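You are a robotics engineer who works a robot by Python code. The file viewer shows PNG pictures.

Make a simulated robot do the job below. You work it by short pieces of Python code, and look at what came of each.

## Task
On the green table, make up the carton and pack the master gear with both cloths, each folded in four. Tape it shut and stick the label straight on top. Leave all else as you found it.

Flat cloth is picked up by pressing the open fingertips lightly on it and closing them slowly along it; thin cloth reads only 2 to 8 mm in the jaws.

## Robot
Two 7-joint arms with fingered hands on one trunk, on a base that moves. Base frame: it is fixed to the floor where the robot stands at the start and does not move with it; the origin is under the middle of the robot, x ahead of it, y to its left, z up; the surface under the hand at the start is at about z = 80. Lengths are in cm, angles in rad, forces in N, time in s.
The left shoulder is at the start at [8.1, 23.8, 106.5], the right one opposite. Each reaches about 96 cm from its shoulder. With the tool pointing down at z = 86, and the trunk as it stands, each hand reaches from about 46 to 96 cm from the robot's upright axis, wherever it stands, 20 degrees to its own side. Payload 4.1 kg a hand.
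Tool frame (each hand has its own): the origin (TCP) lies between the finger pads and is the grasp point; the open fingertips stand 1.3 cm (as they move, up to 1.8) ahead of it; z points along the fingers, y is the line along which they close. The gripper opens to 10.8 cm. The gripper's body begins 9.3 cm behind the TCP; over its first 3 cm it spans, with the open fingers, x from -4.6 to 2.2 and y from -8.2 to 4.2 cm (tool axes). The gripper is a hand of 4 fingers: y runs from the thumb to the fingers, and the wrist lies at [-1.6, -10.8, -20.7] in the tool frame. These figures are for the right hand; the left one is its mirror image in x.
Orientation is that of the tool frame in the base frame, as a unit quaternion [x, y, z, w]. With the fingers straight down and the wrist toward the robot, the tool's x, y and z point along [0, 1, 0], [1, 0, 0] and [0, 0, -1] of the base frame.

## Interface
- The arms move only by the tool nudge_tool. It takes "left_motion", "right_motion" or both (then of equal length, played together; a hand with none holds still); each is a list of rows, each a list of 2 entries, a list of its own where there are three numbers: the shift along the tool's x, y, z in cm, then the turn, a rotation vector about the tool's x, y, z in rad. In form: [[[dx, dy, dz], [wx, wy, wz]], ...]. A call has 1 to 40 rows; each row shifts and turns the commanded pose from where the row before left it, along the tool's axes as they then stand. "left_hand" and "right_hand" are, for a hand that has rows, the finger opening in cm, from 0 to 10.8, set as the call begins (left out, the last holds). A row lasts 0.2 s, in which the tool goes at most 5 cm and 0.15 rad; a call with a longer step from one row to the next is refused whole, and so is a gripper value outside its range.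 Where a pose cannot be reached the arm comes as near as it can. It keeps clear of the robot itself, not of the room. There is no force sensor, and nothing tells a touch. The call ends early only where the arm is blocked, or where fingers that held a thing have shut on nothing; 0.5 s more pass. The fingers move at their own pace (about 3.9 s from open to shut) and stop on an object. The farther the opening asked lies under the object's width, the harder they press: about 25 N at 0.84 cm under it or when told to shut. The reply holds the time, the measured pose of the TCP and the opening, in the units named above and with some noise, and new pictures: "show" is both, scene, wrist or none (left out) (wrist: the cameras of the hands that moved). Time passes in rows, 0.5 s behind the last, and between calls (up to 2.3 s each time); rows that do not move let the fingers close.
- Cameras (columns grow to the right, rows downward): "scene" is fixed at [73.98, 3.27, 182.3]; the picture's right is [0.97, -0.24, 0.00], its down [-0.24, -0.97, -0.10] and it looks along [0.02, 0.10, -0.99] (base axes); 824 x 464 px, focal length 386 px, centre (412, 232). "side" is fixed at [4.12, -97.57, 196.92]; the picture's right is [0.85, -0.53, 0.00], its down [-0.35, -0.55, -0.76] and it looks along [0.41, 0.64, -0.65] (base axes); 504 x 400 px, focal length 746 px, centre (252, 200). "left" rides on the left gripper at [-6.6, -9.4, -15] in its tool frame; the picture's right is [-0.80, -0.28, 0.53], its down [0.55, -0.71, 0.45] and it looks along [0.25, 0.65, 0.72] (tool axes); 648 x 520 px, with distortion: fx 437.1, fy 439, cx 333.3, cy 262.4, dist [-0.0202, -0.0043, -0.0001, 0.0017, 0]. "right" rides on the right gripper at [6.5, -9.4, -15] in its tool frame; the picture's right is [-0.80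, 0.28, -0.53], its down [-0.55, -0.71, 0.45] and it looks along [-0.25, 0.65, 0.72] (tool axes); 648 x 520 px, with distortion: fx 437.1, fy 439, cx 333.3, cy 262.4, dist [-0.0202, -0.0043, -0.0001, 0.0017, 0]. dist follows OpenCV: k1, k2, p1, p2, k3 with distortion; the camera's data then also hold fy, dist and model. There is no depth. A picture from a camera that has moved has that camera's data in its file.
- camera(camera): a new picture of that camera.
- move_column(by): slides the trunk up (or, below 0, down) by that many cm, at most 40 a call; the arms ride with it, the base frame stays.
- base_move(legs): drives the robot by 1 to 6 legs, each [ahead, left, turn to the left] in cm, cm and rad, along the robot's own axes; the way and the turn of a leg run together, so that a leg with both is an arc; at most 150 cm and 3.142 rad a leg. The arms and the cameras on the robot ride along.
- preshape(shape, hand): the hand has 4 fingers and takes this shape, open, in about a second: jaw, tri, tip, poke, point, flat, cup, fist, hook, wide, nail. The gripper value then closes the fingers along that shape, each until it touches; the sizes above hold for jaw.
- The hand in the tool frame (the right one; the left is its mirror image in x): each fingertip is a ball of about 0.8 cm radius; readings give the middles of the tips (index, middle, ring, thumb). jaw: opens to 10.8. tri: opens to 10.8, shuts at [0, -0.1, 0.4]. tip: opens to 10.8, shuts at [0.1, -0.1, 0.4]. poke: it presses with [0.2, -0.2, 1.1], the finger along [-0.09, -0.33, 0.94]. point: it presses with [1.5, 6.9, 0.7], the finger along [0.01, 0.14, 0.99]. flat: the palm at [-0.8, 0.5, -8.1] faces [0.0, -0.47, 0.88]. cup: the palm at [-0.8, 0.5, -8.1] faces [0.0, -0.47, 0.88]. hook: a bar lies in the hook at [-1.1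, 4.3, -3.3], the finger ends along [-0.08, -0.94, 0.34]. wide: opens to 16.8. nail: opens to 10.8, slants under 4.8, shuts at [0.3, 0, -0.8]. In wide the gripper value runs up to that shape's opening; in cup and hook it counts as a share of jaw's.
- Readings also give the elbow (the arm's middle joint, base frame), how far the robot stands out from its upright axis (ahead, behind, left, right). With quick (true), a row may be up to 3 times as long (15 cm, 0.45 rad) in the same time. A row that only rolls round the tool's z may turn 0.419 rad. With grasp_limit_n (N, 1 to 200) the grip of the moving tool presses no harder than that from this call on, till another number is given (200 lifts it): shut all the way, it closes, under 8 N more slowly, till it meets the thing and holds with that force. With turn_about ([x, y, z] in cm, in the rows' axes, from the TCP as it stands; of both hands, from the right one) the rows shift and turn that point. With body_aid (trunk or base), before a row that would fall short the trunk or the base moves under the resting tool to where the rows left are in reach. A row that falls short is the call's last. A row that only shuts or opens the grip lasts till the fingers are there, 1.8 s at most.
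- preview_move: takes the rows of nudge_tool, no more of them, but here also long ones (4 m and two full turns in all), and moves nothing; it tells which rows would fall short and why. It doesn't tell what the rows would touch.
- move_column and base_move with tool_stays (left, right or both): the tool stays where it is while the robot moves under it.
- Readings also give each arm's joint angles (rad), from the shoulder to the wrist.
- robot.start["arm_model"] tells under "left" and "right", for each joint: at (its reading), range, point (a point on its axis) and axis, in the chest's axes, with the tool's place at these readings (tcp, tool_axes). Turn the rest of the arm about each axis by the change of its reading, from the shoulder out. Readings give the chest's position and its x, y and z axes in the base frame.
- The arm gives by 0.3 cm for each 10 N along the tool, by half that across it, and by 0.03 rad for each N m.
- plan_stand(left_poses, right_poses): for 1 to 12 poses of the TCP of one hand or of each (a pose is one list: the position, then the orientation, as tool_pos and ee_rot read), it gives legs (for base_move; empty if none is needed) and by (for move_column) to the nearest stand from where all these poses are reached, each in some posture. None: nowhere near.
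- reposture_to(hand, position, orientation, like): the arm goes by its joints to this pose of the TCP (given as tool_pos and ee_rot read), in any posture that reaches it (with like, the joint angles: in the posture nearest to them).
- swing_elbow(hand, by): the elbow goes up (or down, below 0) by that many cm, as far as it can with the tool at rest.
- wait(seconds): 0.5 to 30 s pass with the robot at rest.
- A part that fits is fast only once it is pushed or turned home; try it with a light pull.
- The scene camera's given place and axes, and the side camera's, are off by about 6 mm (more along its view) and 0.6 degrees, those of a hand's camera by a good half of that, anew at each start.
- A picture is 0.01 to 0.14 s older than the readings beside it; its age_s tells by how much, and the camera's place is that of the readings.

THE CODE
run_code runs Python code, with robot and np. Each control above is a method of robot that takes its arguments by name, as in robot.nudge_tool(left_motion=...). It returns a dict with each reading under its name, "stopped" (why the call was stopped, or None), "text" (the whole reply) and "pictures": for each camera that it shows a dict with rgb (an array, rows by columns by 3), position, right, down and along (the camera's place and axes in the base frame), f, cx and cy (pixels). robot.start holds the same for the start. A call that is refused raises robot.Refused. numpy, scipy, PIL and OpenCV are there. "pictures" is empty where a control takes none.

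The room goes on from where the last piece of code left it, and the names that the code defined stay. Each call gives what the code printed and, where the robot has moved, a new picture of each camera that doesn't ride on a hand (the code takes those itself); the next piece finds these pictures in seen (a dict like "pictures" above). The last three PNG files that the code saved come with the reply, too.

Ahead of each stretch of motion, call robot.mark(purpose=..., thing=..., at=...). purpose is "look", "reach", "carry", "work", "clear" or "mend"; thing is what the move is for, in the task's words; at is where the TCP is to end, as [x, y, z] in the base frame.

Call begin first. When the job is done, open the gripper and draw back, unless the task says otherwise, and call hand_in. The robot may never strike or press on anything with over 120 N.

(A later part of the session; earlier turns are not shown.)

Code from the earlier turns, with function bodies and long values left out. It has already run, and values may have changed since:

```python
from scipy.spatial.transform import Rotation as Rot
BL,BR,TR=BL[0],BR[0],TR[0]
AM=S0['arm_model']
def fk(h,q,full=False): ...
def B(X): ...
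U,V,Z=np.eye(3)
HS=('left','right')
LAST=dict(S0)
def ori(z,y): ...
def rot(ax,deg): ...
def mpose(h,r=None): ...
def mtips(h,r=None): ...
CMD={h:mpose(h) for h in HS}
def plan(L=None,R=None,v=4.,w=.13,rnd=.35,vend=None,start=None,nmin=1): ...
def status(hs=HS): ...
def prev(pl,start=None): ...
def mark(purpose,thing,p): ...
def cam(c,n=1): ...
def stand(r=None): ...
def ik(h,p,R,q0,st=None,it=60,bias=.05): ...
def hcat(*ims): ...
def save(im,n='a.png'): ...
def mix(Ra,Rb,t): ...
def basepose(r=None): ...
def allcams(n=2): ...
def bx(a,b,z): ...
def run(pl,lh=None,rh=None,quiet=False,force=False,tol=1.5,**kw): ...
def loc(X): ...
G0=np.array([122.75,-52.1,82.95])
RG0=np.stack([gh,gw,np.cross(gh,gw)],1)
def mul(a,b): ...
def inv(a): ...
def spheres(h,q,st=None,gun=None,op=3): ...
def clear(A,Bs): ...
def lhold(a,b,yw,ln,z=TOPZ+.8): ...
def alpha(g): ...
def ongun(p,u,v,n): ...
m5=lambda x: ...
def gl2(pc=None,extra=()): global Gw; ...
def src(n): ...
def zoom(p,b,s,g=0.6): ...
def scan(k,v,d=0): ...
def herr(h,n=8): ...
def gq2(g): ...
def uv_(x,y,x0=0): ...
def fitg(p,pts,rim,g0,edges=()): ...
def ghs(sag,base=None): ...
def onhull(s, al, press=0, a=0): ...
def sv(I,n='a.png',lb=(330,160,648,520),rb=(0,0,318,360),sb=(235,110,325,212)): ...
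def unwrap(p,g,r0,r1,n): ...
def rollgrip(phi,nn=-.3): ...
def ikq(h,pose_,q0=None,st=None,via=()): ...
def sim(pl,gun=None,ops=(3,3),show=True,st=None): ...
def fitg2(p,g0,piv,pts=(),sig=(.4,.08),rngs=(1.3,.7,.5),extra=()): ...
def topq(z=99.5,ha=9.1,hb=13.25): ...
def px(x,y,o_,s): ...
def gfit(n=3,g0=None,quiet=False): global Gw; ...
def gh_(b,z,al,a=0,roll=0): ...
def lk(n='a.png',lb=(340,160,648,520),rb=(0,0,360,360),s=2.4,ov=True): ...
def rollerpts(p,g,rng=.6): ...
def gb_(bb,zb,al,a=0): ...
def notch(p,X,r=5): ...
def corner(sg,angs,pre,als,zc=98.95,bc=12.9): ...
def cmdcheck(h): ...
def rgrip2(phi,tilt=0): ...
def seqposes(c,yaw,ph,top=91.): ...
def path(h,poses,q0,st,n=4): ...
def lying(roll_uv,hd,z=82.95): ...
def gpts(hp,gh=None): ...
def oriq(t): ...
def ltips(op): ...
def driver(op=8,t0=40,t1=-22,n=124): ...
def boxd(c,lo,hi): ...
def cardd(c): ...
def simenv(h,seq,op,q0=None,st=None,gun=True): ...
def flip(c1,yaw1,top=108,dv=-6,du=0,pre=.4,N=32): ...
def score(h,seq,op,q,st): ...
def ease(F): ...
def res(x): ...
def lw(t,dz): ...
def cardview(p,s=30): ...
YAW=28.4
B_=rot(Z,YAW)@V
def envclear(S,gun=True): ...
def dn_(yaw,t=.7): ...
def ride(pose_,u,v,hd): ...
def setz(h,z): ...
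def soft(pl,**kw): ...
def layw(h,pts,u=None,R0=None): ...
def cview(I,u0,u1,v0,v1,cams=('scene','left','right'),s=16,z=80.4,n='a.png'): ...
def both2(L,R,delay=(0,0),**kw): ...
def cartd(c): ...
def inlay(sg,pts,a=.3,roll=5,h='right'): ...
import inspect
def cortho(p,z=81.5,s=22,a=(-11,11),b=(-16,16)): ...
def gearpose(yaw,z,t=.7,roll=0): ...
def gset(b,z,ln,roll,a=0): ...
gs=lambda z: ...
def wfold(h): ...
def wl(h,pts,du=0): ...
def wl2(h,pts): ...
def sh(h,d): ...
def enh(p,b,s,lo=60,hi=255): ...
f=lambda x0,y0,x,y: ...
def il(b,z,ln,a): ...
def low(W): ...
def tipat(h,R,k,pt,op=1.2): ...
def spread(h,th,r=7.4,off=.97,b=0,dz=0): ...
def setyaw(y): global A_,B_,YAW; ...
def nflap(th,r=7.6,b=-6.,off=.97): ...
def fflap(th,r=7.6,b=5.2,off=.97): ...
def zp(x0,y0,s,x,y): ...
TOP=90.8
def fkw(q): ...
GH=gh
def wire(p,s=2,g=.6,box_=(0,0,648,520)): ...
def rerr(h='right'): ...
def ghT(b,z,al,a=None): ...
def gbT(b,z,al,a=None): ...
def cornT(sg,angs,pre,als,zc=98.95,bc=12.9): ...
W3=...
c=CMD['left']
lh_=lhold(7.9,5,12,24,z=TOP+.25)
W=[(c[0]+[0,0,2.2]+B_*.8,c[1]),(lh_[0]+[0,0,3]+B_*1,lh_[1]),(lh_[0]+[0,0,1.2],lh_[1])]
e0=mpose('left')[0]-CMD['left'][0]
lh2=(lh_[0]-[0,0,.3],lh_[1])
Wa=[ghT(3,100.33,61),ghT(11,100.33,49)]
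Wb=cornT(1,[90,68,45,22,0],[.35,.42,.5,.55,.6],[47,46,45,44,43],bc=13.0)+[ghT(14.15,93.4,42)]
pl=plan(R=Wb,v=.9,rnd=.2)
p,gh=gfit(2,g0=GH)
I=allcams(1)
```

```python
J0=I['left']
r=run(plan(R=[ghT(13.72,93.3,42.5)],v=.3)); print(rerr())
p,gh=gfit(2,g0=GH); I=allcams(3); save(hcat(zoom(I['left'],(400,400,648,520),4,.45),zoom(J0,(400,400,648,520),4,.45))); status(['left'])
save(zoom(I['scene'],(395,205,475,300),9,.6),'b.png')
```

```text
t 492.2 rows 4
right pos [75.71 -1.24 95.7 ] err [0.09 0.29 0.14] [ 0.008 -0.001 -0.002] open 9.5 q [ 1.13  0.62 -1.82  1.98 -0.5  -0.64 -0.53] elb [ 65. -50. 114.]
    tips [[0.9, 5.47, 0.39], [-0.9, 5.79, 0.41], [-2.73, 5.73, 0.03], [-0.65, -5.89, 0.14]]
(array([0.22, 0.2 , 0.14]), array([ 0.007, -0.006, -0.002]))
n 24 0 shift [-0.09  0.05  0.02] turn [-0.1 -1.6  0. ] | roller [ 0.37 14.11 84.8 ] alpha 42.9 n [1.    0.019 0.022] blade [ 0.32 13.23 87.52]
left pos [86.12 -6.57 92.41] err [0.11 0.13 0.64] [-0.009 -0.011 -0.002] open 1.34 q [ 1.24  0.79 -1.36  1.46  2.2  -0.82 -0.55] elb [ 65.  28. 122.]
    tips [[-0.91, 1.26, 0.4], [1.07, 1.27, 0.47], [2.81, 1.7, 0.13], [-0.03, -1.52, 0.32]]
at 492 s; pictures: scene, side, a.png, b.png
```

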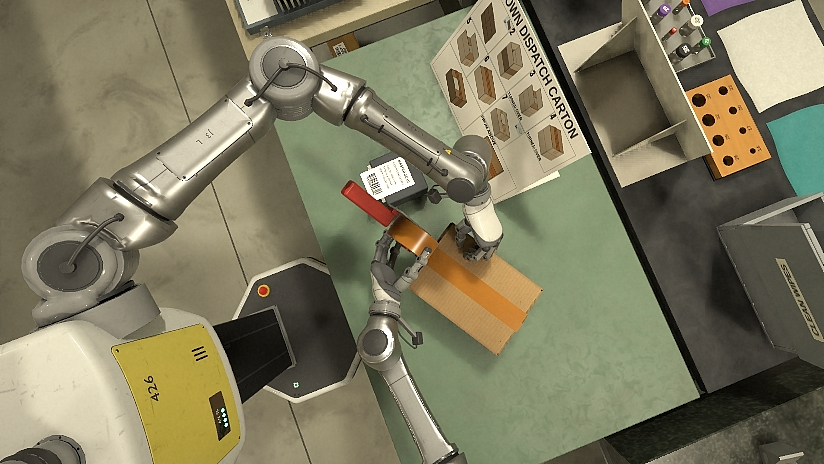

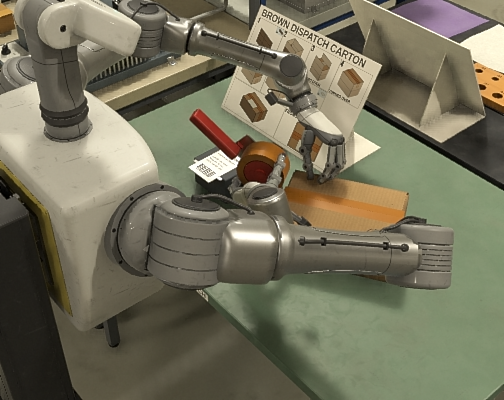

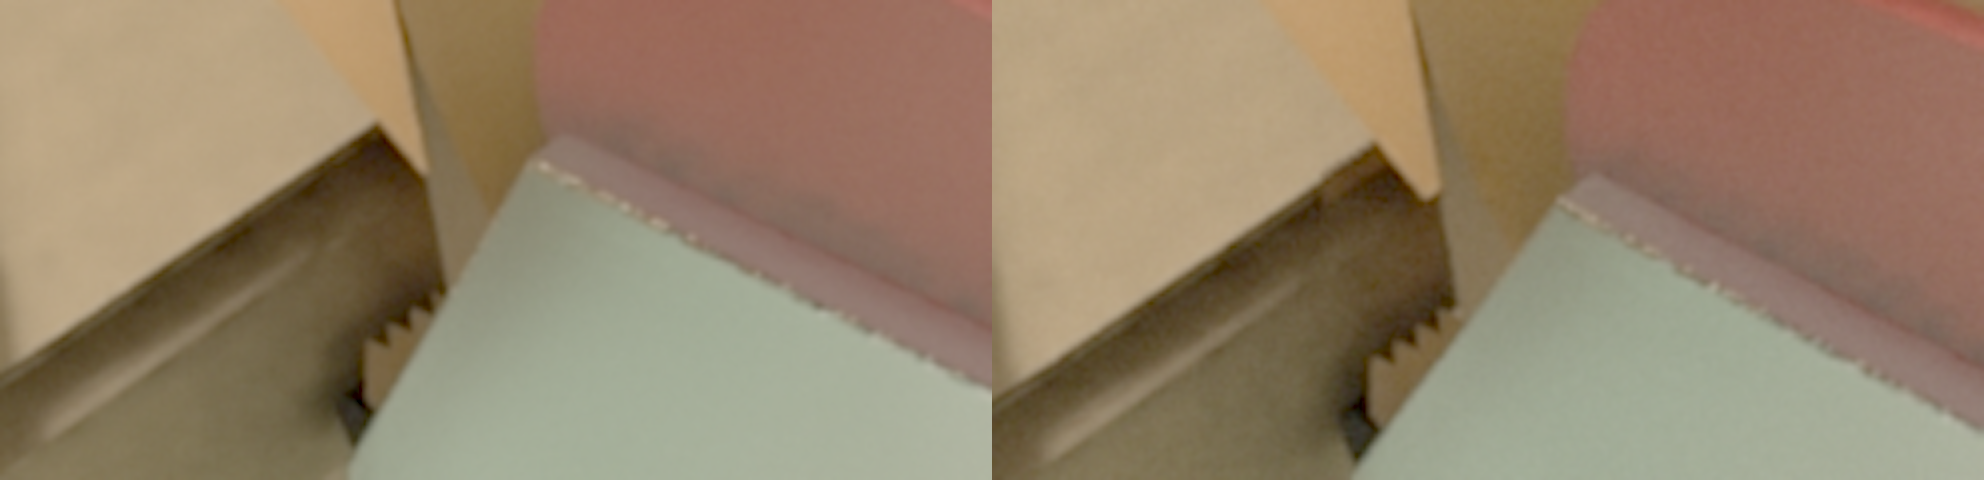

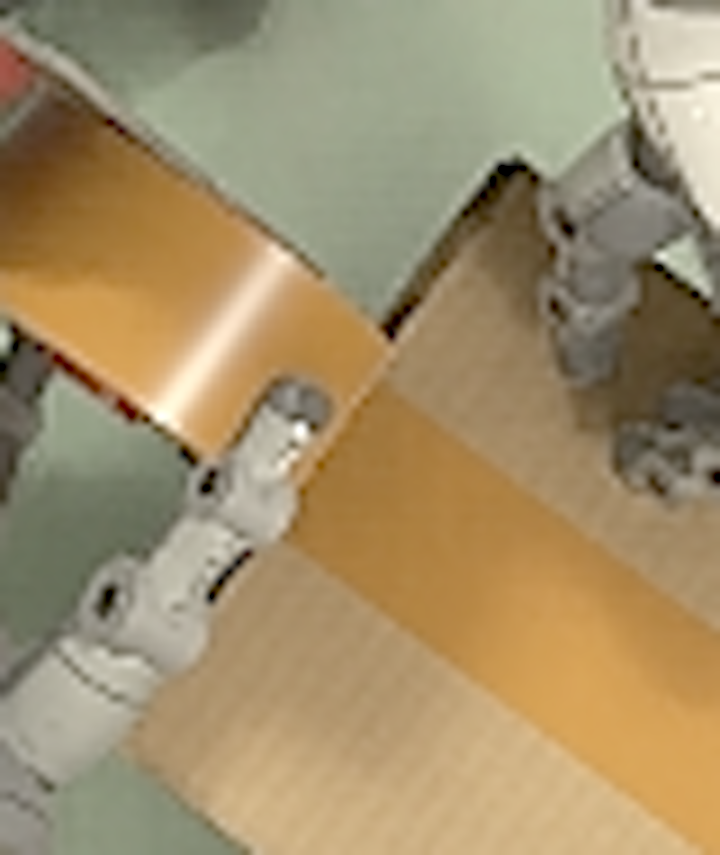

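```python
r=run(plan(R=[gbT(12.72,95.95,50),gbT(12.62,96.05,55.5)],v=.5,w=.045)); print(rerr())
p,gh=gfit(2,g0=GH); J1=cam('left',1)
r=run(plan(R=[gbT(14.6,96.1,56.5)],v=.6)); print(rerr())
p,gh=gfit(2,g0=GH); I=allcams(2); save(hcat(zoom(J1,(400,400,648,520),4,.45),zoom(I['left'],(400,400,648,520),4,.45))); status(['left'])
save(zoom(p,(0,0,648,520),1.5,.6),'b.png')
```

```text
t 494.2 rows 7
right pos [76.85 -3.14 96.36] err [0.09 0.26 0.09] [0.011 0.002 0.001] open 9.43 q [ 0.92  0.69 -1.58  1.92 -0.67 -0.38 -0.38] elb [ 60. -54. 109.]
    tips [[0.96, 5.58, 0.38], [-0.9, 5.79, 0.41], [-2.73, 5.73, 0.03], [-0.68, -5.79, 0.18]]
(array([0.21, 0.17, 0.09]), array([ 0.01 , -0.004,  0.001]))
n 24 0 shift [-0.11  0.07  0.  ] turn [-0.1 -1.6  0. ] | roller [ 0.34 14.49 85.08] alpha 56.1 n [0.999 0.019 0.026] blade [ 0.3  13.01 87.53]
t 495.7 rows 5
right pos [75.95 -1.77 96.43] err [0.13 0.06 0.08] [ 0.002 -0.01  -0.008] open 9.49 q [ 0.93  0.66 -1.61  1.93 -0.65 -0.44 -0.39] elb [ 61. -53. 109.]
    tips [[0.98, 5.51, 0.37], [-0.79, 5.8, 0.57], [-2.6, 5.66, 0.14], [-0.67, -5.93, 0.15]]
(array([ 0.14, -0.01,  0.08]), array([-0.003, -0.01 , -0.008]))
n 24 0 shift [-0.03  0.03  0.06] turn [ 0.  -0.7 -0. ] | roller [ 0.24 16.08 85.11] alpha 56.3 n [ 1.    -0.002  0.02 ] blade [ 0.19 14.59 87.56]
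left pos [86.16 -6.76 92.38] err [ 0.14 -0.05  0.61] [-0.007 -0.011 -0.004] open 1.34 q [ 1.24  0.79 -1.36  1.46  2.2  -0.82 -0.56] elb [ 65.  28. 122.]
    tips [[-0.91, 1.26, 0.4], [1.07, 1.27, 0.47], [2.86, 1.48, 0.07], [-0.03, -1.52, 0.32]]
at 496 s; pictures: scene, side, a.png, b.png
```

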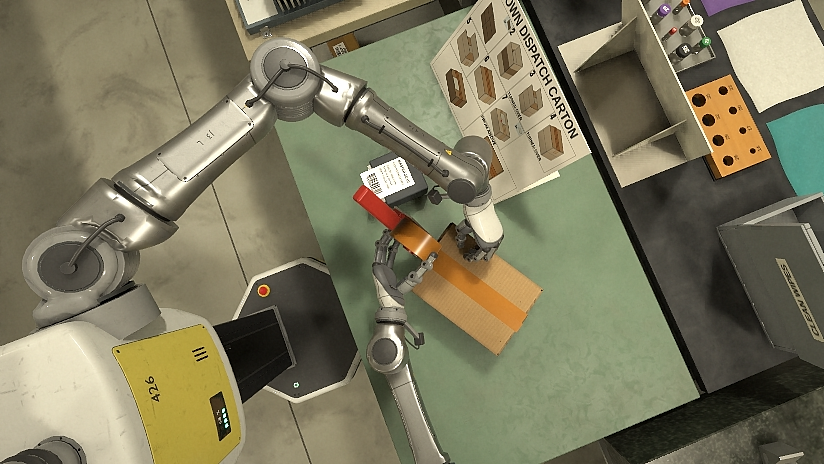

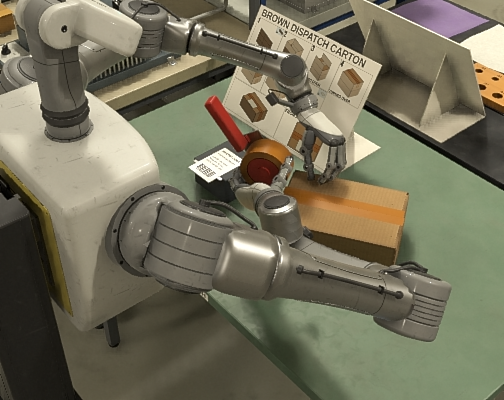

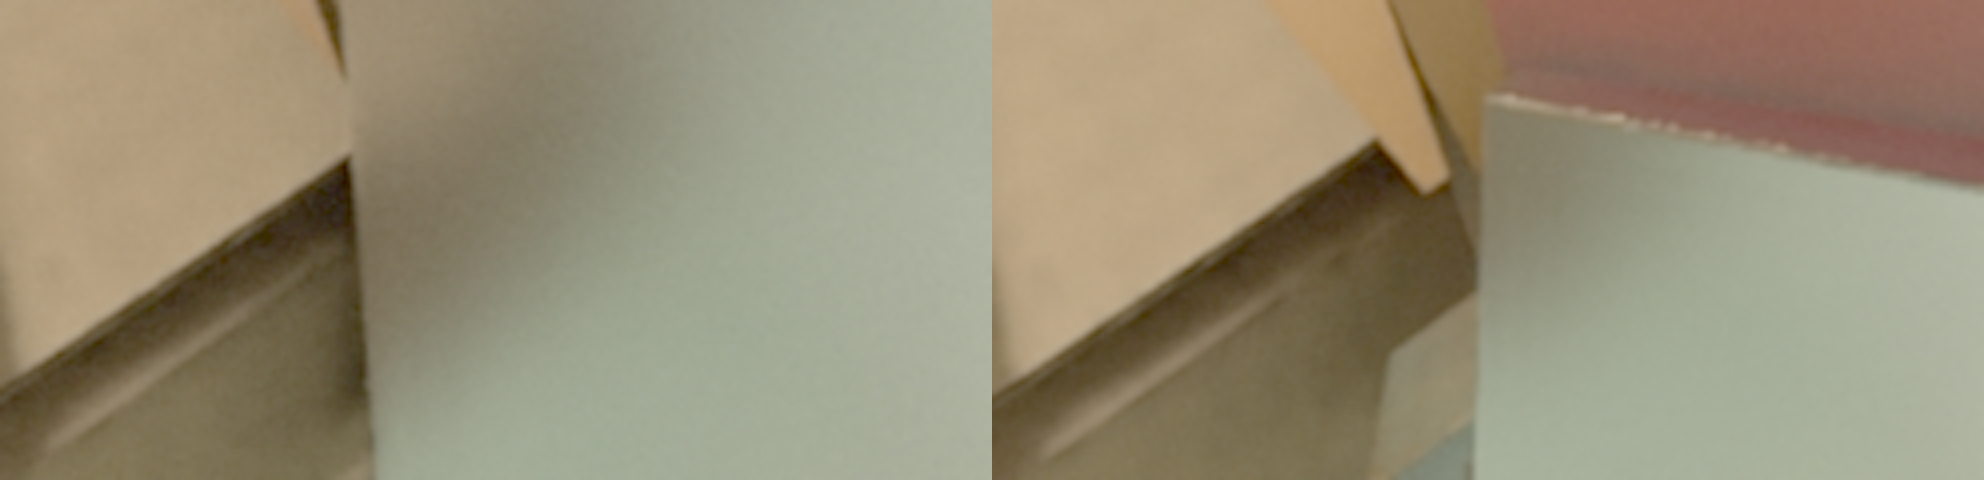

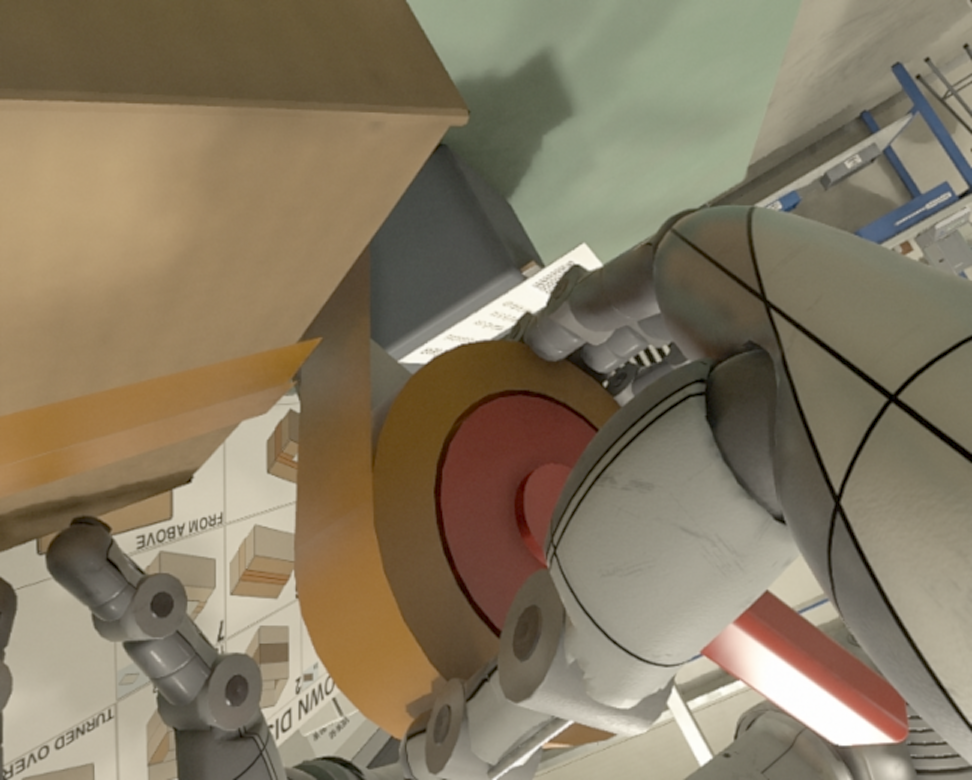

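```python
hO=mul((G0,RG0),inv(GH)); print(hO[0],hO[1].round(2),np.degrees(np.arctan2(hO[1][1,1],hO[1][0,1])))
rg=np.array(AM['right']['range']); off=stand()[0]-[*basepose()[:2],0]; print(off,basepose())
res=[]
for bu in(22.75,27,31,34):
  for bv in(-12.6,-20,-28):
    for hd in(0,-15,-30):
      for z in(126.8,118,110):
        st=(np.array([bu,bv,0])+rot(Z,hd)@[off[0],off[1],0]+[0,0,z],rot(Z,hd)); best=None
        for q0 in([1.1,.4,-.9,.8,.3,-1.2,1.8],[1.1,.4,-.9,.8,-.5,-1.2,2.2],[1.2,.5,-1.3,.9,2.2,1.0,-1.2],[1.2,.5,-.5,.8,-1.2,-1.3,2.6]):
            q,e,el=ik('right',*hO,np.array(q0),st,it=50)
            if e<.01:
                m=np.minimum(q-rg[:,0],rg[:,1]-q).min()
                if best is None or m>best[0]: best=(m,q)
        if best: res.append((bu,bv,hd,z,round(best[0],2),best[1].round(2).tolist()))
for x in res:
    if x[4]>.3: print(x)
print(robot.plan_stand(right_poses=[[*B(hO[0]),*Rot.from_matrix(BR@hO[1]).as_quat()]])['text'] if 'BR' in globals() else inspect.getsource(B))
```

```text
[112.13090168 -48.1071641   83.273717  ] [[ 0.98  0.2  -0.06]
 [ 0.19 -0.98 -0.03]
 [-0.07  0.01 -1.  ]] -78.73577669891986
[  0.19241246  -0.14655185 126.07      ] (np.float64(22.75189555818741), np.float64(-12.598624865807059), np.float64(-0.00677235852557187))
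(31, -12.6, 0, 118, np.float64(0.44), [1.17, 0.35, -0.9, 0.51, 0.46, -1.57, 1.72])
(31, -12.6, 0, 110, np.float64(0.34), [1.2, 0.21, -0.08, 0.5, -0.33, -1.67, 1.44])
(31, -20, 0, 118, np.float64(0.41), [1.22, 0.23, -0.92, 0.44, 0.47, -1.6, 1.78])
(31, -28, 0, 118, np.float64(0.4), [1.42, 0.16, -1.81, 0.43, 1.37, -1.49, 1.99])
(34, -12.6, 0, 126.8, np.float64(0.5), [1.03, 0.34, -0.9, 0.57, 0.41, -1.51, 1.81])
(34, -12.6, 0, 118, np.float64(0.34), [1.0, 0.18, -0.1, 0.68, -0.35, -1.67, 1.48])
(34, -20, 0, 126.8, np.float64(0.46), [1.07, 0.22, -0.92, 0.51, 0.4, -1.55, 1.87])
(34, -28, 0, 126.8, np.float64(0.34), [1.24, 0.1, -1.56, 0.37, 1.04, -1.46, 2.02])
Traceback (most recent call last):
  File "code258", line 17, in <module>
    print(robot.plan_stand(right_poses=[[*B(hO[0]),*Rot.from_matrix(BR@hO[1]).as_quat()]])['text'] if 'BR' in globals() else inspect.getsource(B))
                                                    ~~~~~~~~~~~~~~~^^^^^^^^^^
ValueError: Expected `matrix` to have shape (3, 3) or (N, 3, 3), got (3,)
at 496 s; pictures: none, as the robot has not moved
```

```python
rgl=np.array(AM['left']['range']); print(rgl.round(2).tolist())
def sols(h,pose_,st,n=14):
    rs=np.random.RandomState(1); out=[]; rg_=np.array(AM[h]['range'])
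    for i in range(n):
        q0=np.array([1.,.8,-1.3,1.7,0,0,0])+np.r_[rs.randn(4)*.25,rs.uniform(-2.6,2.6),rs.choice([-1,1]),rs.uniform(-2.7,2.7)]
        q,e,el=ik(h,*pose_,np.clip(q0,rg_[:,0],rg_[:,1]),st,it=70)
        if e<.01:
            m=np.minimum(q-rg_[:,0],rg_[:,1]-q).min()
            if not any(np.abs(q-o[1]).max()<.5 for o in out): out.append((round(m,2),q.round(2),el.round(0)))
    return sorted(out,key=lambda t:-t[0])
Rpk=ori(U,-Z); pk=(np.array([70.6,16,87.4]),Rpk)
Rpl=ori(-B_*np.cos(.4)-Z*np.sin(.4),-Z); pc=(bx(-4.6,4,95),Rpl); pf=(bx(4.6,4,95),Rpl)
for bu,bv in[(22.75,-12.6),(16,-12.6),(12,-6)]:
    st=(np.array([bu,bv,0])+off,np.eye(3)); print('==',bu,bv)
    for nm,w in(('prepick',(pk[0]-[5,0,0],Rpk)),('pick',pk),('near',pc),('far',pf)):
        for s in sols('left',w,st)[:3]: print('  ',nm,s)
```

```text
[[-1.15, 2.97], [-0.4, 2.57], [-2.57, 2.57], [0.03, 2.51], [-2.86, 2.86], [-2.01, 2.01], [-3.0, 3.0]]
== 22.75 -12.6
   prepick (np.float64(0.21), array([ 0.81,  1.15, -2.17,  2.3 , -0.64, -1.45, -0.89]), array([ 50.,  43., 116.]))
   prepick (np.float64(0.21), array([ 0.12,  1.14, -1.33,  2.3 , -0.64, -1.19, -1.39]), array([ 34.,  44., 108.]))
   prepick (np.float64(0.2), array([-0.4 ,  0.67, -0.63,  2.31, -0.47, -0.95, -2.15]), array([17., 33., 97.]))
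   pick (np.float64(0.28), array([ 0.93,  1.13, -2.18,  2.24, -0.53, -1.36, -0.85]), array([ 53.,  41., 118.]))
   pick (np.float64(0.27), array([-0.23,  0.72, -0.68,  2.24, -0.39, -1.  , -2.08]), array([23., 35., 97.]))
   pick (np.float64(0.27), array([ 0.26,  1.13, -1.35,  2.24, -0.52, -1.17, -1.37]), array([ 38.,  44., 108.]))
   near (np.float64(0.65), array([ 1.21,  0.8 , -1.37,  1.86, -1.97,  0.89,  0.36]), array([ 65.,  29., 121.]))
   near (np.float64(0.33), array([ 1.43,  0.82, -1.86,  2.18,  0.69, -0.71, -2.09]), array([ 66.,  28., 128.]))
   near (np.float64(0.29), array([ 1.74,  0.72, -2.27,  2.12,  0.33, -0.42, -1.56]), array([ 67.,  22., 136.]))
   far (np.float64(0.89), array([ 1.28,  0.86, -1.49,  1.62, -1.66,  0.72,  0.  ]), array([ 64.,  30., 124.]))
   far (np.float64(0.51), array([ 1.43,  0.89, -1.81,  2.  ,  0.98, -0.58, -2.45]), array([ 65.,  30., 128.]))
   far (np.float64(0.41), array([ 1.69,  0.78, -2.15,  1.63, -1.19,  0.26, -0.13]), array([ 67.,  24., 135.]))
== 16 -12.6
   prepick (np.float64(0.3), array([ 1.01,  1.11, -2.23,  2.21, -0.49, -1.33, -0.8 ]), array([ 48.,  41., 119.]))
   prepick (np.float64(0.3), array([-0.17,  0.74, -0.7 ,  2.22, -0.37, -1.01, -2.05]), array([19., 35., 97.]))
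   prepick (np.float64(0.3), array([ 0.31,  1.13, -1.36,  2.21, -0.48, -1.15, -1.37]), array([ 33.,  44., 109.]))
   pick (np.float64(0.38), array([-0.02,  0.77, -0.74,  2.13, -0.29, -1.02, -2.  ]), array([24., 36., 97.]))
   pick (np.float64(0.38), array([ 0.45,  1.11, -1.4 ,  2.13, -0.38, -1.1 , -1.34]), array([ 37.,  43., 110.]))
   pick (np.float64(0.33), array([ 1.11,  1.08, -2.23,  2.12, -0.41, -1.23, -0.77]), array([ 50.,  39., 121.]))
   near (np.float64(0.89), array([ 1.3 ,  0.77, -1.48,  1.62, -1.76,  0.76,  0.15]), array([ 59.,  27., 123.]))
   near (np.float64(0.52), array([ 1.44,  0.79, -1.8 ,  2.  ,  0.92, -0.64, -2.33]), array([ 60.,  27., 127.]))
   near (np.float64(0.3), array([ 1.8 ,  0.62, -2.27,  1.63, -1.15,  0.16, -0.01]), array([ 61.,  18., 138.]))
   far (np.float64(1.06), array([ 1.3 ,  0.78, -1.51,  1.36, -1.45,  0.72, -0.27]), array([ 59.,  28., 123.]))
   far (np.float64(0.27), array([ 1.71,  0.69, -2.3 ,  1.47, -0.44,  0.22, -0.84]), array([ 61.,  21., 135.]))
   far (np.float64(0.25), array([ 0.63,  0.03, -0.2 ,  1.65,  0.51, -1.76,  2.7 ]), array([48.,  9., 97.]))
== 12 -6
   prepick (np.float64(0.38), array([ 0.04,  0.65, -0.87,  2.14, -0.38, -1.17, -1.98]), array([22., 39., 94.]))
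   prepick (np.float64(0.35), array([ 0.53,  0.96, -1.5 ,  2.16, -0.37, -1.3 , -1.35]), array([ 36.,  46., 106.]))
   prepick (np.float64(0.33), array([ 1.13,  0.91, -2.23,  2.17, -0.29, -1.41, -0.78]), array([ 50.,  41., 118.]))
   pick (np.float64(0.47), array([ 0.17,  0.67, -0.89,  2.04, -0.3 , -1.15, -1.94]), array([27., 39., 96.]))
   pick (np.float64(0.45), array([ 0.65,  0.95, -1.52,  2.06, -0.27, -1.23, -1.32]), array([ 40.,  45., 108.]))
   pick (np.float64(0.34), array([ 1.2 ,  0.89, -2.22,  2.07, -0.22, -1.28, -0.76]), array([ 51.,  40., 120.]))
   near (np.float64(0.98), array([ 1.38,  0.58, -1.53,  1.39, -1.65,  0.74,  0.08]), array([ 58.,  26., 123.]))
   near (np.float64(0.57), array([ 1.45,  0.61, -1.73,  1.79,  1.07, -0.66, -2.43]), array([ 58.,  27., 126.]))
   near (np.float64(0.37), array([ 1.76,  0.48, -2.2 ,  1.42, -0.94,  0.25, -0.17]), array([ 59.,  20., 135.]))
   far (np.float64(0.98), array([ 1.34,  0.58, -1.52,  1.12, -1.38,  0.74, -0.33]), array([ 58.,  27., 122.]))
   far (np.float64(0.55), array([ 1.58,  0.56, -2.02,  1.17, -0.82,  0.46, -0.52]), array([ 59.,  24., 129.]))
   far (np.float64(0.28), array([ 0.77, -0.04, -0.23,  1.41,  0.47, -1.63,  2.72]), array([ 47.,  11., 100.]))
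at 496 s; pictures: none, as the robot has not moved
```

```python
st=stand(); c0,C=st; DB=np.array([11.2,0,0])
g1=ghT(17.5,97,58); g2=ghT(16.5,110,60)
q=np.array(LAST['right_joint angles'])
for w in(g1,g2): q,e,_=ik('right',*w,q,st,it=100)
qa=q
above=(hO[0]-DB+[0,0,11],hO[1])
qb,e2,_=ik('right',*above,np.array([1.2,0.5,-1.0,0.8,0.41,-1.51,1.81]),st,it=200); print(qa.round(2),e,qb.round(2),e2)
c=CMD['left']; Lup=(c[0]+[0,6,11],dn_(YAW-90)@rot(V,12)); Lup=(c[0]+[-2,9,12],mix(c[1],dn_(-70),.5))
ql,_,_=ik('left',*Lup,np.array(LAST['left_joint angles']),st,it=100)
ts=np.linspace(0,1,9); JP=[fkw(qa*(1-t)+qb*t) for t in ts]
for t,w in zip(ts,JP):
    q=qa*(1-t)+qb*t; g=mul(w,GH)
    print(round(t,2),w[0].round(1),'roller',g[0].round(1),'handle',(g[0]+g[1]@[28.5,3.7,0]).round(1),envclear(spheres('right',q,st,gun=GH,op=9.5),False),clear(spheres('left',ql,st,op=1.2),spheres('right',q,st,gun=GH,op=9.5)))
```

```text
[ 1.28  0.8  -1.6   2.22 -0.3  -0.54 -0.36] 6.461157024012436e-05 [ 1.09  0.52 -0.91  0.94  0.52 -1.79  1.82] 0.00015278829040021335
0.0 [ 76.   -2.1 112.7] roller [ 76.1  -1.6 101.3] handle [ 70.3   7.8 127.9] {'disp': (16.6, 'roller'), 'card': (27.9, 'roller'), 'table': (20.0, 'roller'), 'carton': (9.5, 'roller')} (3.8, 'cam', 'handle')
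0.12 [ 86.4  -5.8 112.1] roller [ 84.5  -3.2 101.2] handle [ 87.9   2.2 129.2] {'disp': (17.7, 'roller'), 'card': (20.6, 'roller'), 'table': (19.6, 'roller'), 'carton': (8.7, 'roller')} (-1.5, 'hand', 'fing')
0.25 [ 94.9 -11.4 111.3] roller [ 92.6  -5.6 101.8] handle [101.8  -9.  128.8] {'disp': (21.3, 'roller'), 'card': (15.2, 'roller'), 'table': (20.0, 'roller'), 'carton': (9.7, 'roller')} (4.0, 'fing', 'fing')
0.38 [101.1 -18.  110.1] roller [100.3  -9.3 102.8] handle [110.1 -23.4 125.8] {'disp': (27.5, 'roller'), 'card': (13.0, 'roller'), 'table': (20.7, 'roller'), 'carton': (12.4, 'roller')} (12.4, 'hand', 'hand')
0.5 [105.  -25.  108.1] roller [107.4 -14.8 103.6] handle [111.9 -37.8 120.3] {'disp': (34.7, 'cam'), 'card': (15.4, 'roller'), 'table': (21.2, 'roller'), 'carton': (13.3, 'roll')} (14.5, 'fing', 'cam')
0.62 [106.8 -31.8 105.5] roller [113.1 -22.6 103.5] handle [108.  -49.2 113.1] {'disp': (37.2, 'cam'), 'card': (22.2, 'roller'), 'table': (20.9, 'roller'), 'carton': (13.7, 'roll')} (17.0, 'hand', 'cam')
0.75 [106.7 -38.2 102.2] roller [116.3 -32.2 101.9] handle [100.2 -55.7 105.4] {'disp': (41.8, 'cam'), 'card': (27.3, 'cam'), 'table': (18.2, 'roll'), 'carton': (14.0, 'thumb')} (22.2, 'hand', 'wrist')
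0.88 [104.6 -43.7  98.3] roller [115.9 -42.5  98.6] handle [ 91.1 -57.   98.7] {'disp': (46.6, 'wrist'), 'card': (30.3, 'cam'), 'table': (14.8, 'roll'), 'carton': (14.3, 'thumb')} (26.6, 'hand', 'wrist')
1.0 [100.9 -48.1  94.3] roller [111.6 -52.1  93.9] handle [ 82.9 -53.9  93.9] {'disp': (49.5, 'wrist'), 'card': (35.4, 'wrist'), 'table': (11.0, 'roll'), 'carton': (15.1, 'thumb')} (31.1, 'hand', 'wrist')
at 496 s; pictures: none, as the robot has not moved
```

```python
def fkl(q):
    p,R,_,_=fk('left',q); return c0+C@p,C@R
c=CMD['left']; q0l=np.array(LAST['left_joint angles'])
L1=(c[0]+[1,1,6],c[1]); qa_l,_,_=ik('left',*L1,q0l,st,it=100)
LW=(np.array([75,21,101.]),Rpk); qb_l,e,_=ik('left',*LW,np.array([1.2,1.1,-2.1,2.15,-.45,-1.25,-.8]),st,it=200); print(qb_l.round(2),e)
ol=[fkl(qa_l*(1-t)+qb_l*t) for t in(.15,.33,.52,.75)]; print([w[0].round(0) for w in ol])
pos=[(89,3,102),(88,13,104),(84,20,103),(79,22,102)]
WL=[L1]+[(np.array(p,float),w[1]) for p,w in zip(pos,ol)]+[LW]
WR=[g1,ghT(17,104,59),(g2[0]*.6+JP[1][0]*.4,mix(g2[1],JP[1][1],.5))]+JP[2:]
for dl in(0,4,8):
    pl=both2(WL,WR,delay=(0,dl),v=3.2,w=.125); print(dl,len(pl['left']),sim(pl,GH,(1.2,9.5),False))
simenv('left',pl['left'],2.5,gun=False); simenv('right',pl['right'],9.5,gun=False); print(prev(pl)[:300])
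```

```text
[ 1.19  1.51 -2.13  2.45 -0.35 -1.09 -1.02] 0.000418603423679441
[array([87.,  5., 92.]), array([87., 17., 89.]), array([87., 24., 91.]), array([83., 26., 95.])]
0 37 (0.9, 'wrist', 'handle')
4 41 (-0.9, 'wrist', 'handle')
8 45 (-1.7, 'wrist', 'handle')
left err 0.018 margin (0.02, 4, 20) {'disp': (8.8, 'fing', 24), 'card': (14.7, 'hand', 0), 'table': (11.2, 'fing', 0), 'carton': (0.4, 'fing', 0)} q [ 0.48  1.47 -1.28  2.48 -0.19 -1.1  -1.39]
right err 0.0 margin (0.26, 6, 43) {'disp': (9.0, 'fing', 0), 'card': (16.9, 'fing', 22), 'table': (10.4, 'fing', 0), 'carton': (2.9, 'hand', 0)} q [ 1.02  0.23 -0.19  0.75 -0.24 -1.75  1.48]
every row is in reach
left fingertips at the last pose, as now bent (base frame): [[71.9, 31.6, 99.7], [72.2, 29.7, 99.7], [72.0, 27.9, 99.5], [71.9, 30.7, 102.5]]
right fingertips at the last pose, as now bent (base frame): [[109.0, -39.3, 93.8], [107.4, -40.2, 93.8], [105.7, -40.6, 94.3], [103.8,
at 496 s; pictures: scene, side
```

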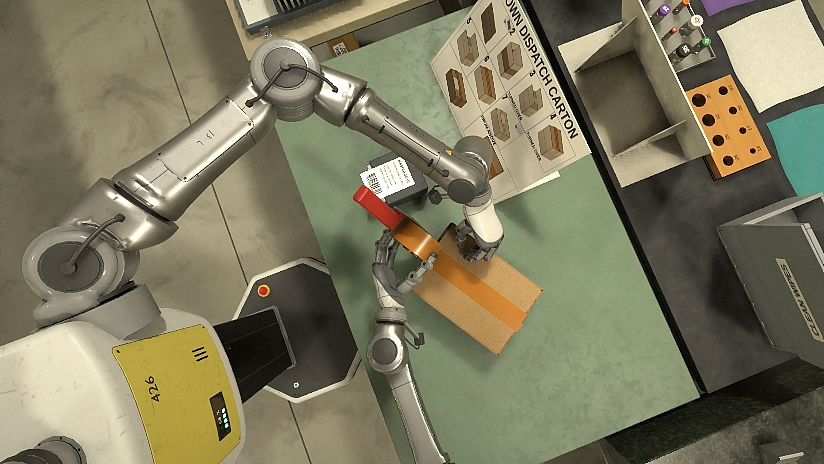

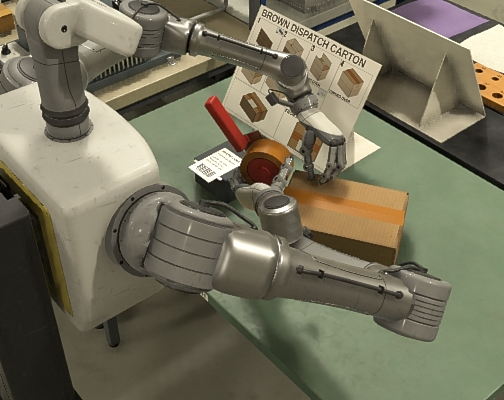

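```python
LW=(np.array([85,26,103.]),dn_(-78))
WL=[L1,(np.array([88,8,102.]),mix(c[1],LW[1],.3)),LW]
WRa=[g1,ghT(18,104,60)]
pl=both2(WL,WRa,delay=(2,0),v=3.0,w=.125); print(len(pl['left']),sim(pl,GH,(1.2,9.5),True))
simenv('left',pl['left'],2.5,gun=False); simenv('right',pl['right'],9.5,gun=False)
if sim(pl,GH,(1.2,9.5),False)[0]>2.5:
    mark('clear','tape',WRa[-1][0])
    r=soft(pl)
    I=allcams(2); save(hcat(zoom(I['right'],(0,0,648,520),1.4,.6),zoom(I['left'],(0,0,648,520),1.4,.7)))
```

```text
[(4.6, 'thumb', 'roll'), (4.2, 'cam', 'roll'), (4.0, 'cam', 'roll'), (4.8, 'cam', 'roll'), (6.1, 'cam', 'roll'), (7.2, 'cam', 'handle'), (8.3, 'cam', 'handle'), (8.6, 'fing', 'roll'), (9.6, 'fing', 'roll'), (10.7, 'fing', 'roll'), (11.8, 'fing', 'roll'), (12.9, 'fing', 'roll'), (14.3, 'fing', 'roll'), (16.1, 'fing', 'roll'), (17.5, 'fing', 'handle'), (18.3, 'fing', 'handle'), (18.9, 'fing', 'handle')]
17 (4.0, 'cam', 'roll')
left err 0.0 margin (0.71, 6, 15) {'disp': (12.5, 'thumb', 0), 'card': (14.2, 'hand', 0), 'table': (9.5, 'fing', 0), 'carton': (0.2, 'fing', 0)} q [ 0.85  1.27 -0.68  1.59  1.98 -1.3  -0.95]
right err 0.0 margin (0.37, 4, 9) {'disp': (9.4, 'fing', 0), 'card': (27.4, 'fing', 0), 'table': (11.8, 'fing', 0), 'carton': (4.2, 'hand', 0)} q [ 1.09  0.7  -1.56  2.14 -0.35 -0.54 -0.5 ]
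t 500.3 rows 17
left pos [ 85.08  25.98 103.09] err [ 0.08 -0.02  0.09] [-0.     0.006 -0.004] open 1.34 q [ 1.19  1.39 -1.21  1.59  2.24 -1.09 -1.07] elb [ 51.  44. 131.]
    tips [[-0.91, 1.26, 0.4], [1.07, 1.27, 0.47], [2.67, 1.38, -0.01], [-0.03, -1.52, 0.32]]
right pos [ 75.21  -0.71 106.77] err [0.03 0.09 0.08] [ 0.001 -0.01  -0.002] open 9.52 q [ 1.16  0.72 -1.63  2.14 -0.45 -0.56 -0.36] elb [ 65. -53. 117.]
    tips [[0.98, 5.51, 0.37], [-0.92, 5.77, 0.38], [-2.6, 5.66, 0.14], [-0.67, -5.93, 0.15]]
at 500 s; pictures: scene, side, a.png
```

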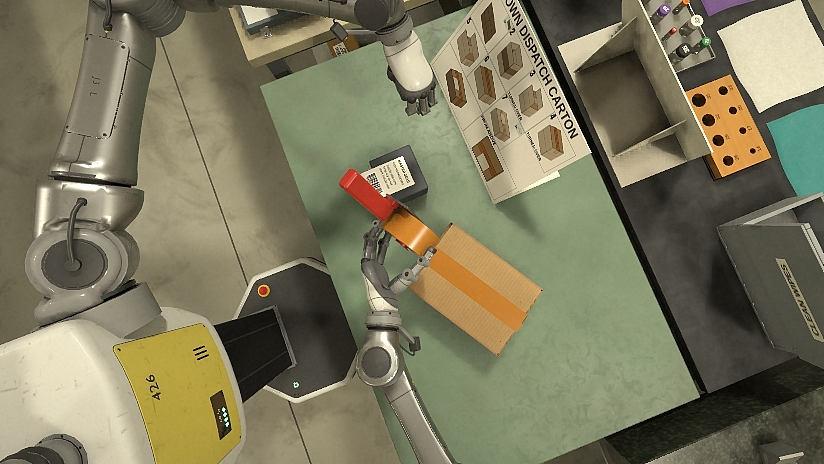

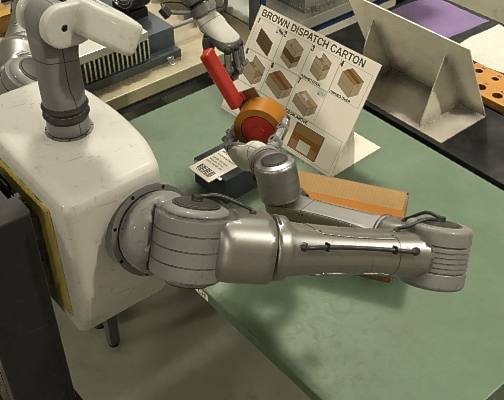

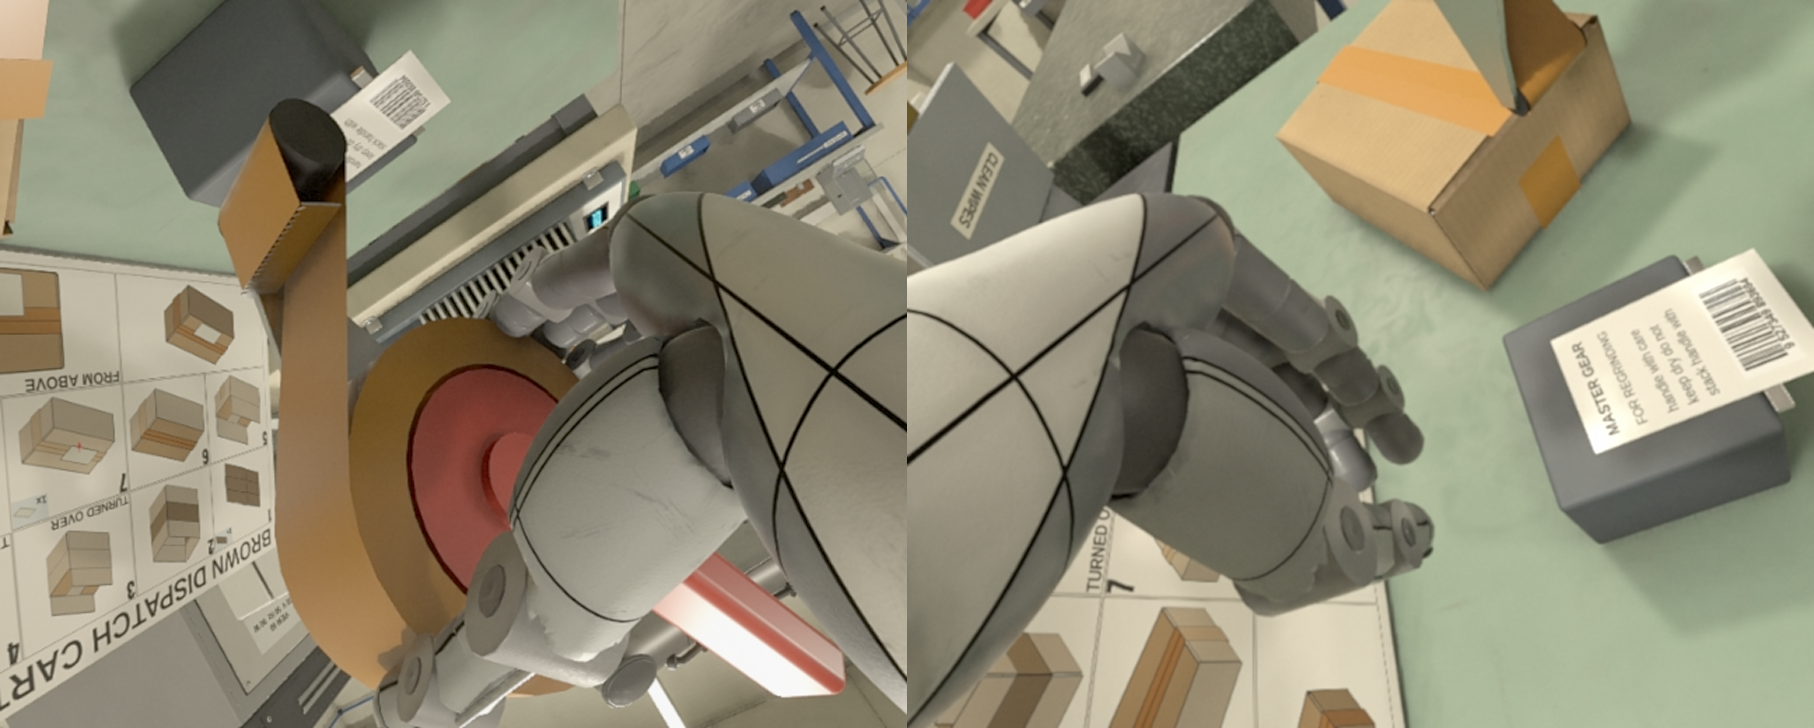

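```python
I=allcams(4)
save(hcat(zoom(I['left'],(330,0,540,215),5,.7),zoom(I['right'],(0,0,100,200),5,.7)),'a.png')
save(hcat(zoom(I['side'],(330,170,440,290),7,.5),zoom(I['scene'],(395,205,560,365),5,.8)),'b.png')
```

```text
at 500 s; pictures: a.png, b.png
```

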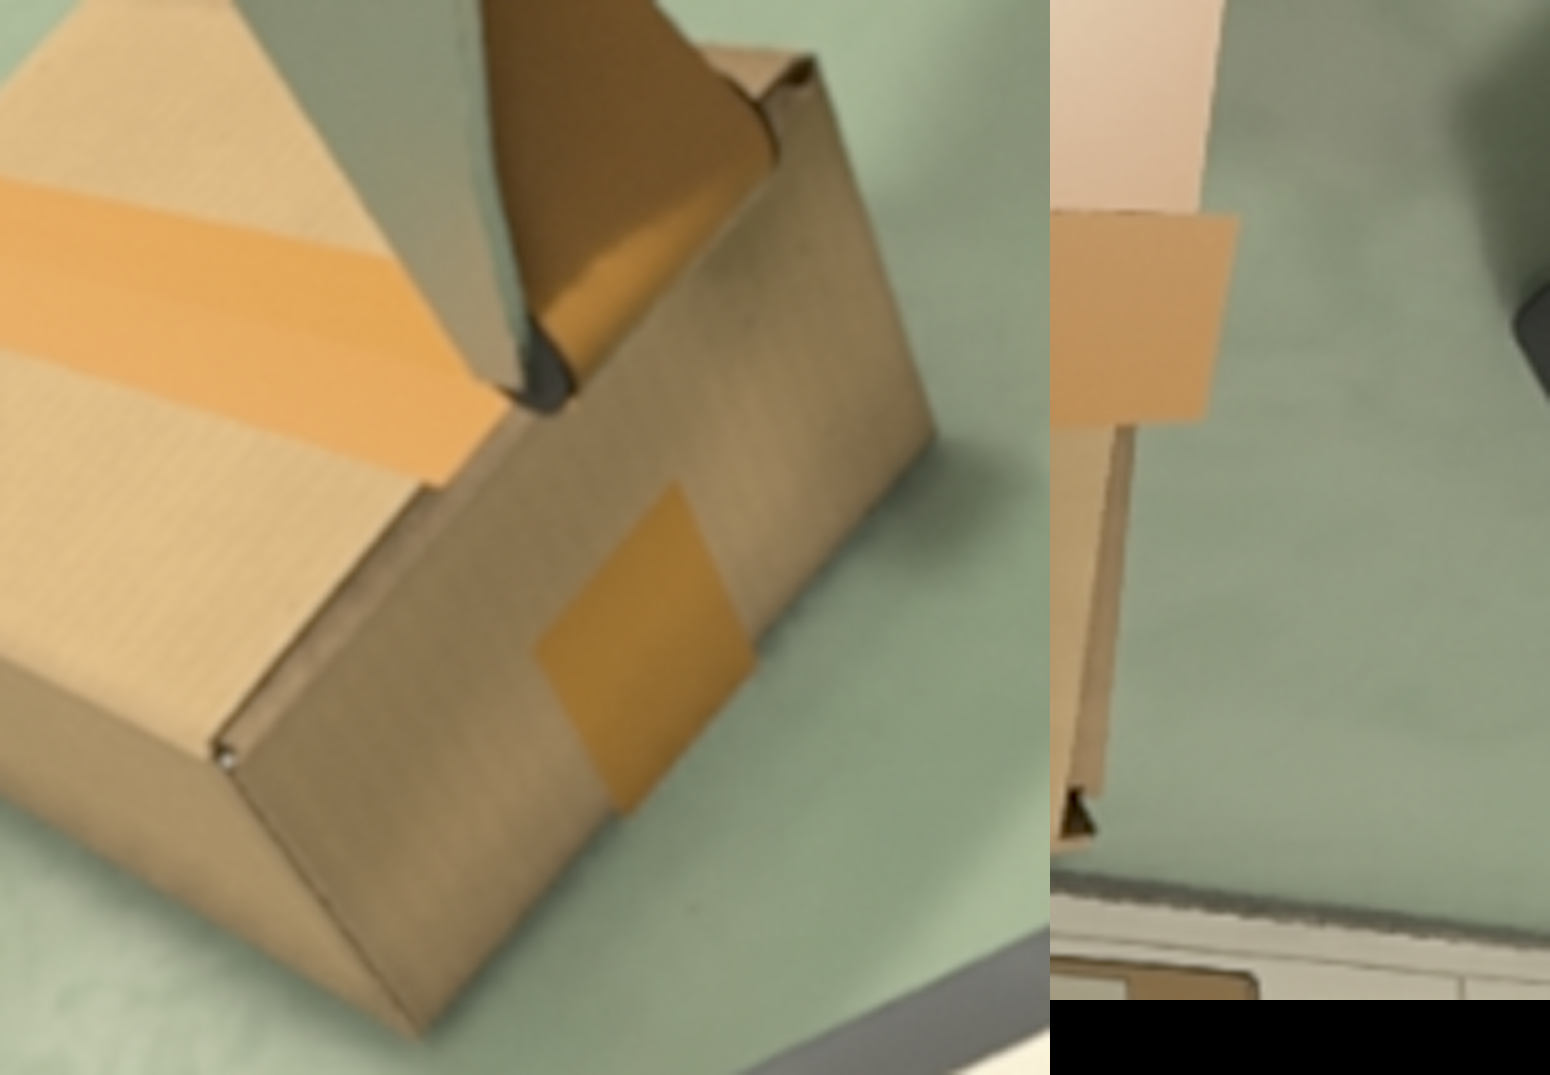

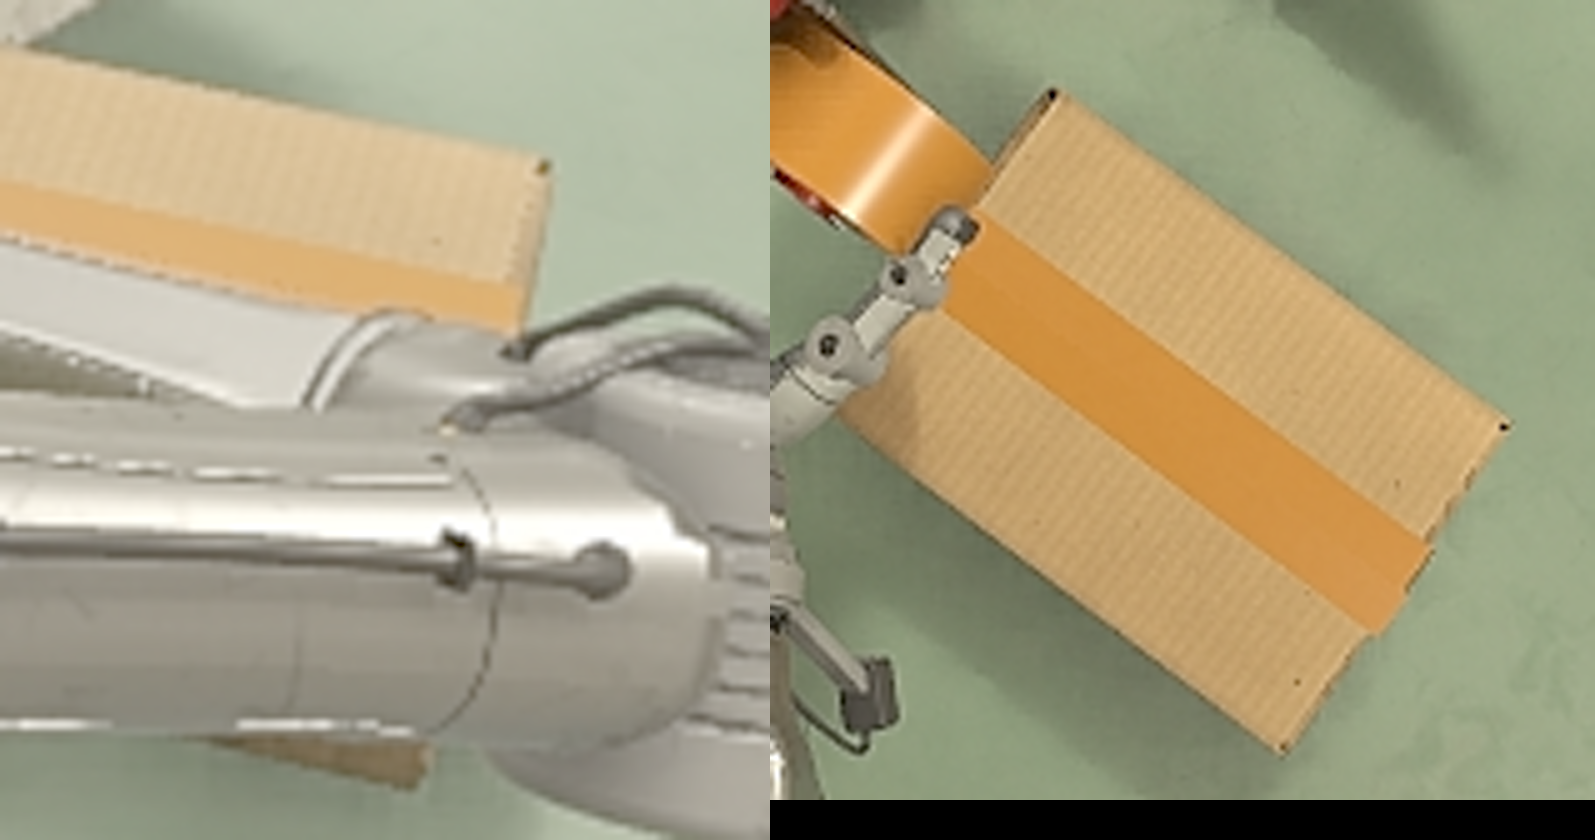

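```python
for h in HS: cmdcheck(h)
lh_=lhold(8.0,3.5,12,24,z=TOP+.25)
WL=[(np.array([88.5,8,102.]),mix(lh_[1],LW[1],.3)),(lh_[0]+[.5,.5,5],lh_[1]),(lh_[0]+[0,0,1.2],lh_[1])]
plA=plan(L=WL,v=3.2); print(sim(plA,GH,(1.2,9.5),False))
mark('mend','carton',lh_[0])
r=soft(plA); e0=mpose('left')[0]-CMD['left'][0]
WR=[ghT(12,103.6,55),ghT(8,102.6,52),ghT(7.5,101.2,52)]
plB=both2([(lh_[0]-[0,0,.3],lh_[1])],WR,v=1.6,delay=(0,1)); print(sim(plB,GH,(1.2,9.5),True))
plB['left']=plan(L=[(lh_[0]-[0,0,.3],lh_[1])],v=.5,nmin=len(plB['right']))['left']; assert len(plB['left'])==len(plB['right'])
mark('mend','tape',WR[-1][0])
r=soft(plB); print((mpose('left')[0]-CMD['left'][0]-e0).round(2),rerr())
p,gh=gfit(3,g0=GH); I=allcams(2); save(hcat(wire(p,1.3,.6),wire(I['left'],1.3,.8))); save(wire(I['scene'],6,1,(400,210,555,365)),'b.png')
```

```text
left robot cmd - CMD [ 0.07 -0.02  0.01]  robot cmd - measured [-0.01  0.01 -0.07]
right robot cmd - CMD [0.05 0.08 0.09]  robot cmd - measured [ 0.01 -0.01  0.02]
(3.2, 'cam', 'roll')
t 504.4 rows 14
left pos [86.93 -7.96 93.32] err [ 0.05 -0.02  0.05] [-0.    -0.    -0.004] open 1.34 q [ 1.26  0.76 -1.34  1.43  2.19 -0.84 -0.52] elb [ 66.  27. 122.]
    tips [[-0.91, 1.26, 0.4], [1.07, 1.27, 0.47], [2.67, 1.38, -0.01], [-0.03, -1.52, 0.32]]
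[(2.9, 'cam', 'roll'), (2.9, 'cam', 'roll'), (2.9, 'cam', 'roll'), (2.8, 'cam', 'roll'), (3.0, 'cam', 'roll'), (3.4, 'cam', 'roll'), (3.0, 'thumb', 'roller'), (2.5, 'fing', 'roller'), (2.3, 'fing', 'roller')]
(2.3, 'fing', 'roller')
t 507.4 rows 9
left pos [86.95 -8.05 92.38] err [ 0.06 -0.12  0.61] [-0.006 -0.013 -0.006] open 1.34 q [ 1.24  0.75 -1.34  1.41  2.18 -0.84 -0.55] elb [ 66.  27. 121.]
    tips [[-0.91, 1.26, 0.4], [1.07, 1.27, 0.47], [2.69, 1.26, -0.06], [-0.03, -1.52, 0.32]]
right pos [ 79.87  -8.36 103.92] err [0.06 0.06 0.1 ] [ 0.012 -0.005 -0.002] open 9.52 q [ 1.1   0.89 -1.6   2.06 -0.52 -0.35 -0.41] elb [ 61. -59. 118.]
    tips [[0.98, 5.51, 0.37], [-0.92, 5.77, 0.38], [-2.78, 5.73, 0.1], [-0.67, -5.93, 0.15]]
[ 0.02 -0.09  0.56] (array([0.08, 0.02, 0.1 ]), array([ 0.008, -0.011, -0.002]))
n 24 12 shift [0.01 0.03 0.06] turn [-0.2  0.4  0.2] | roller [-0.03  7.66 92.61] alpha 52.6 n [ 1.    -0.003  0.003] blade [-0.05  6.34 95.14]
at 507 s; pictures: scene, side, a.png, b.png
```

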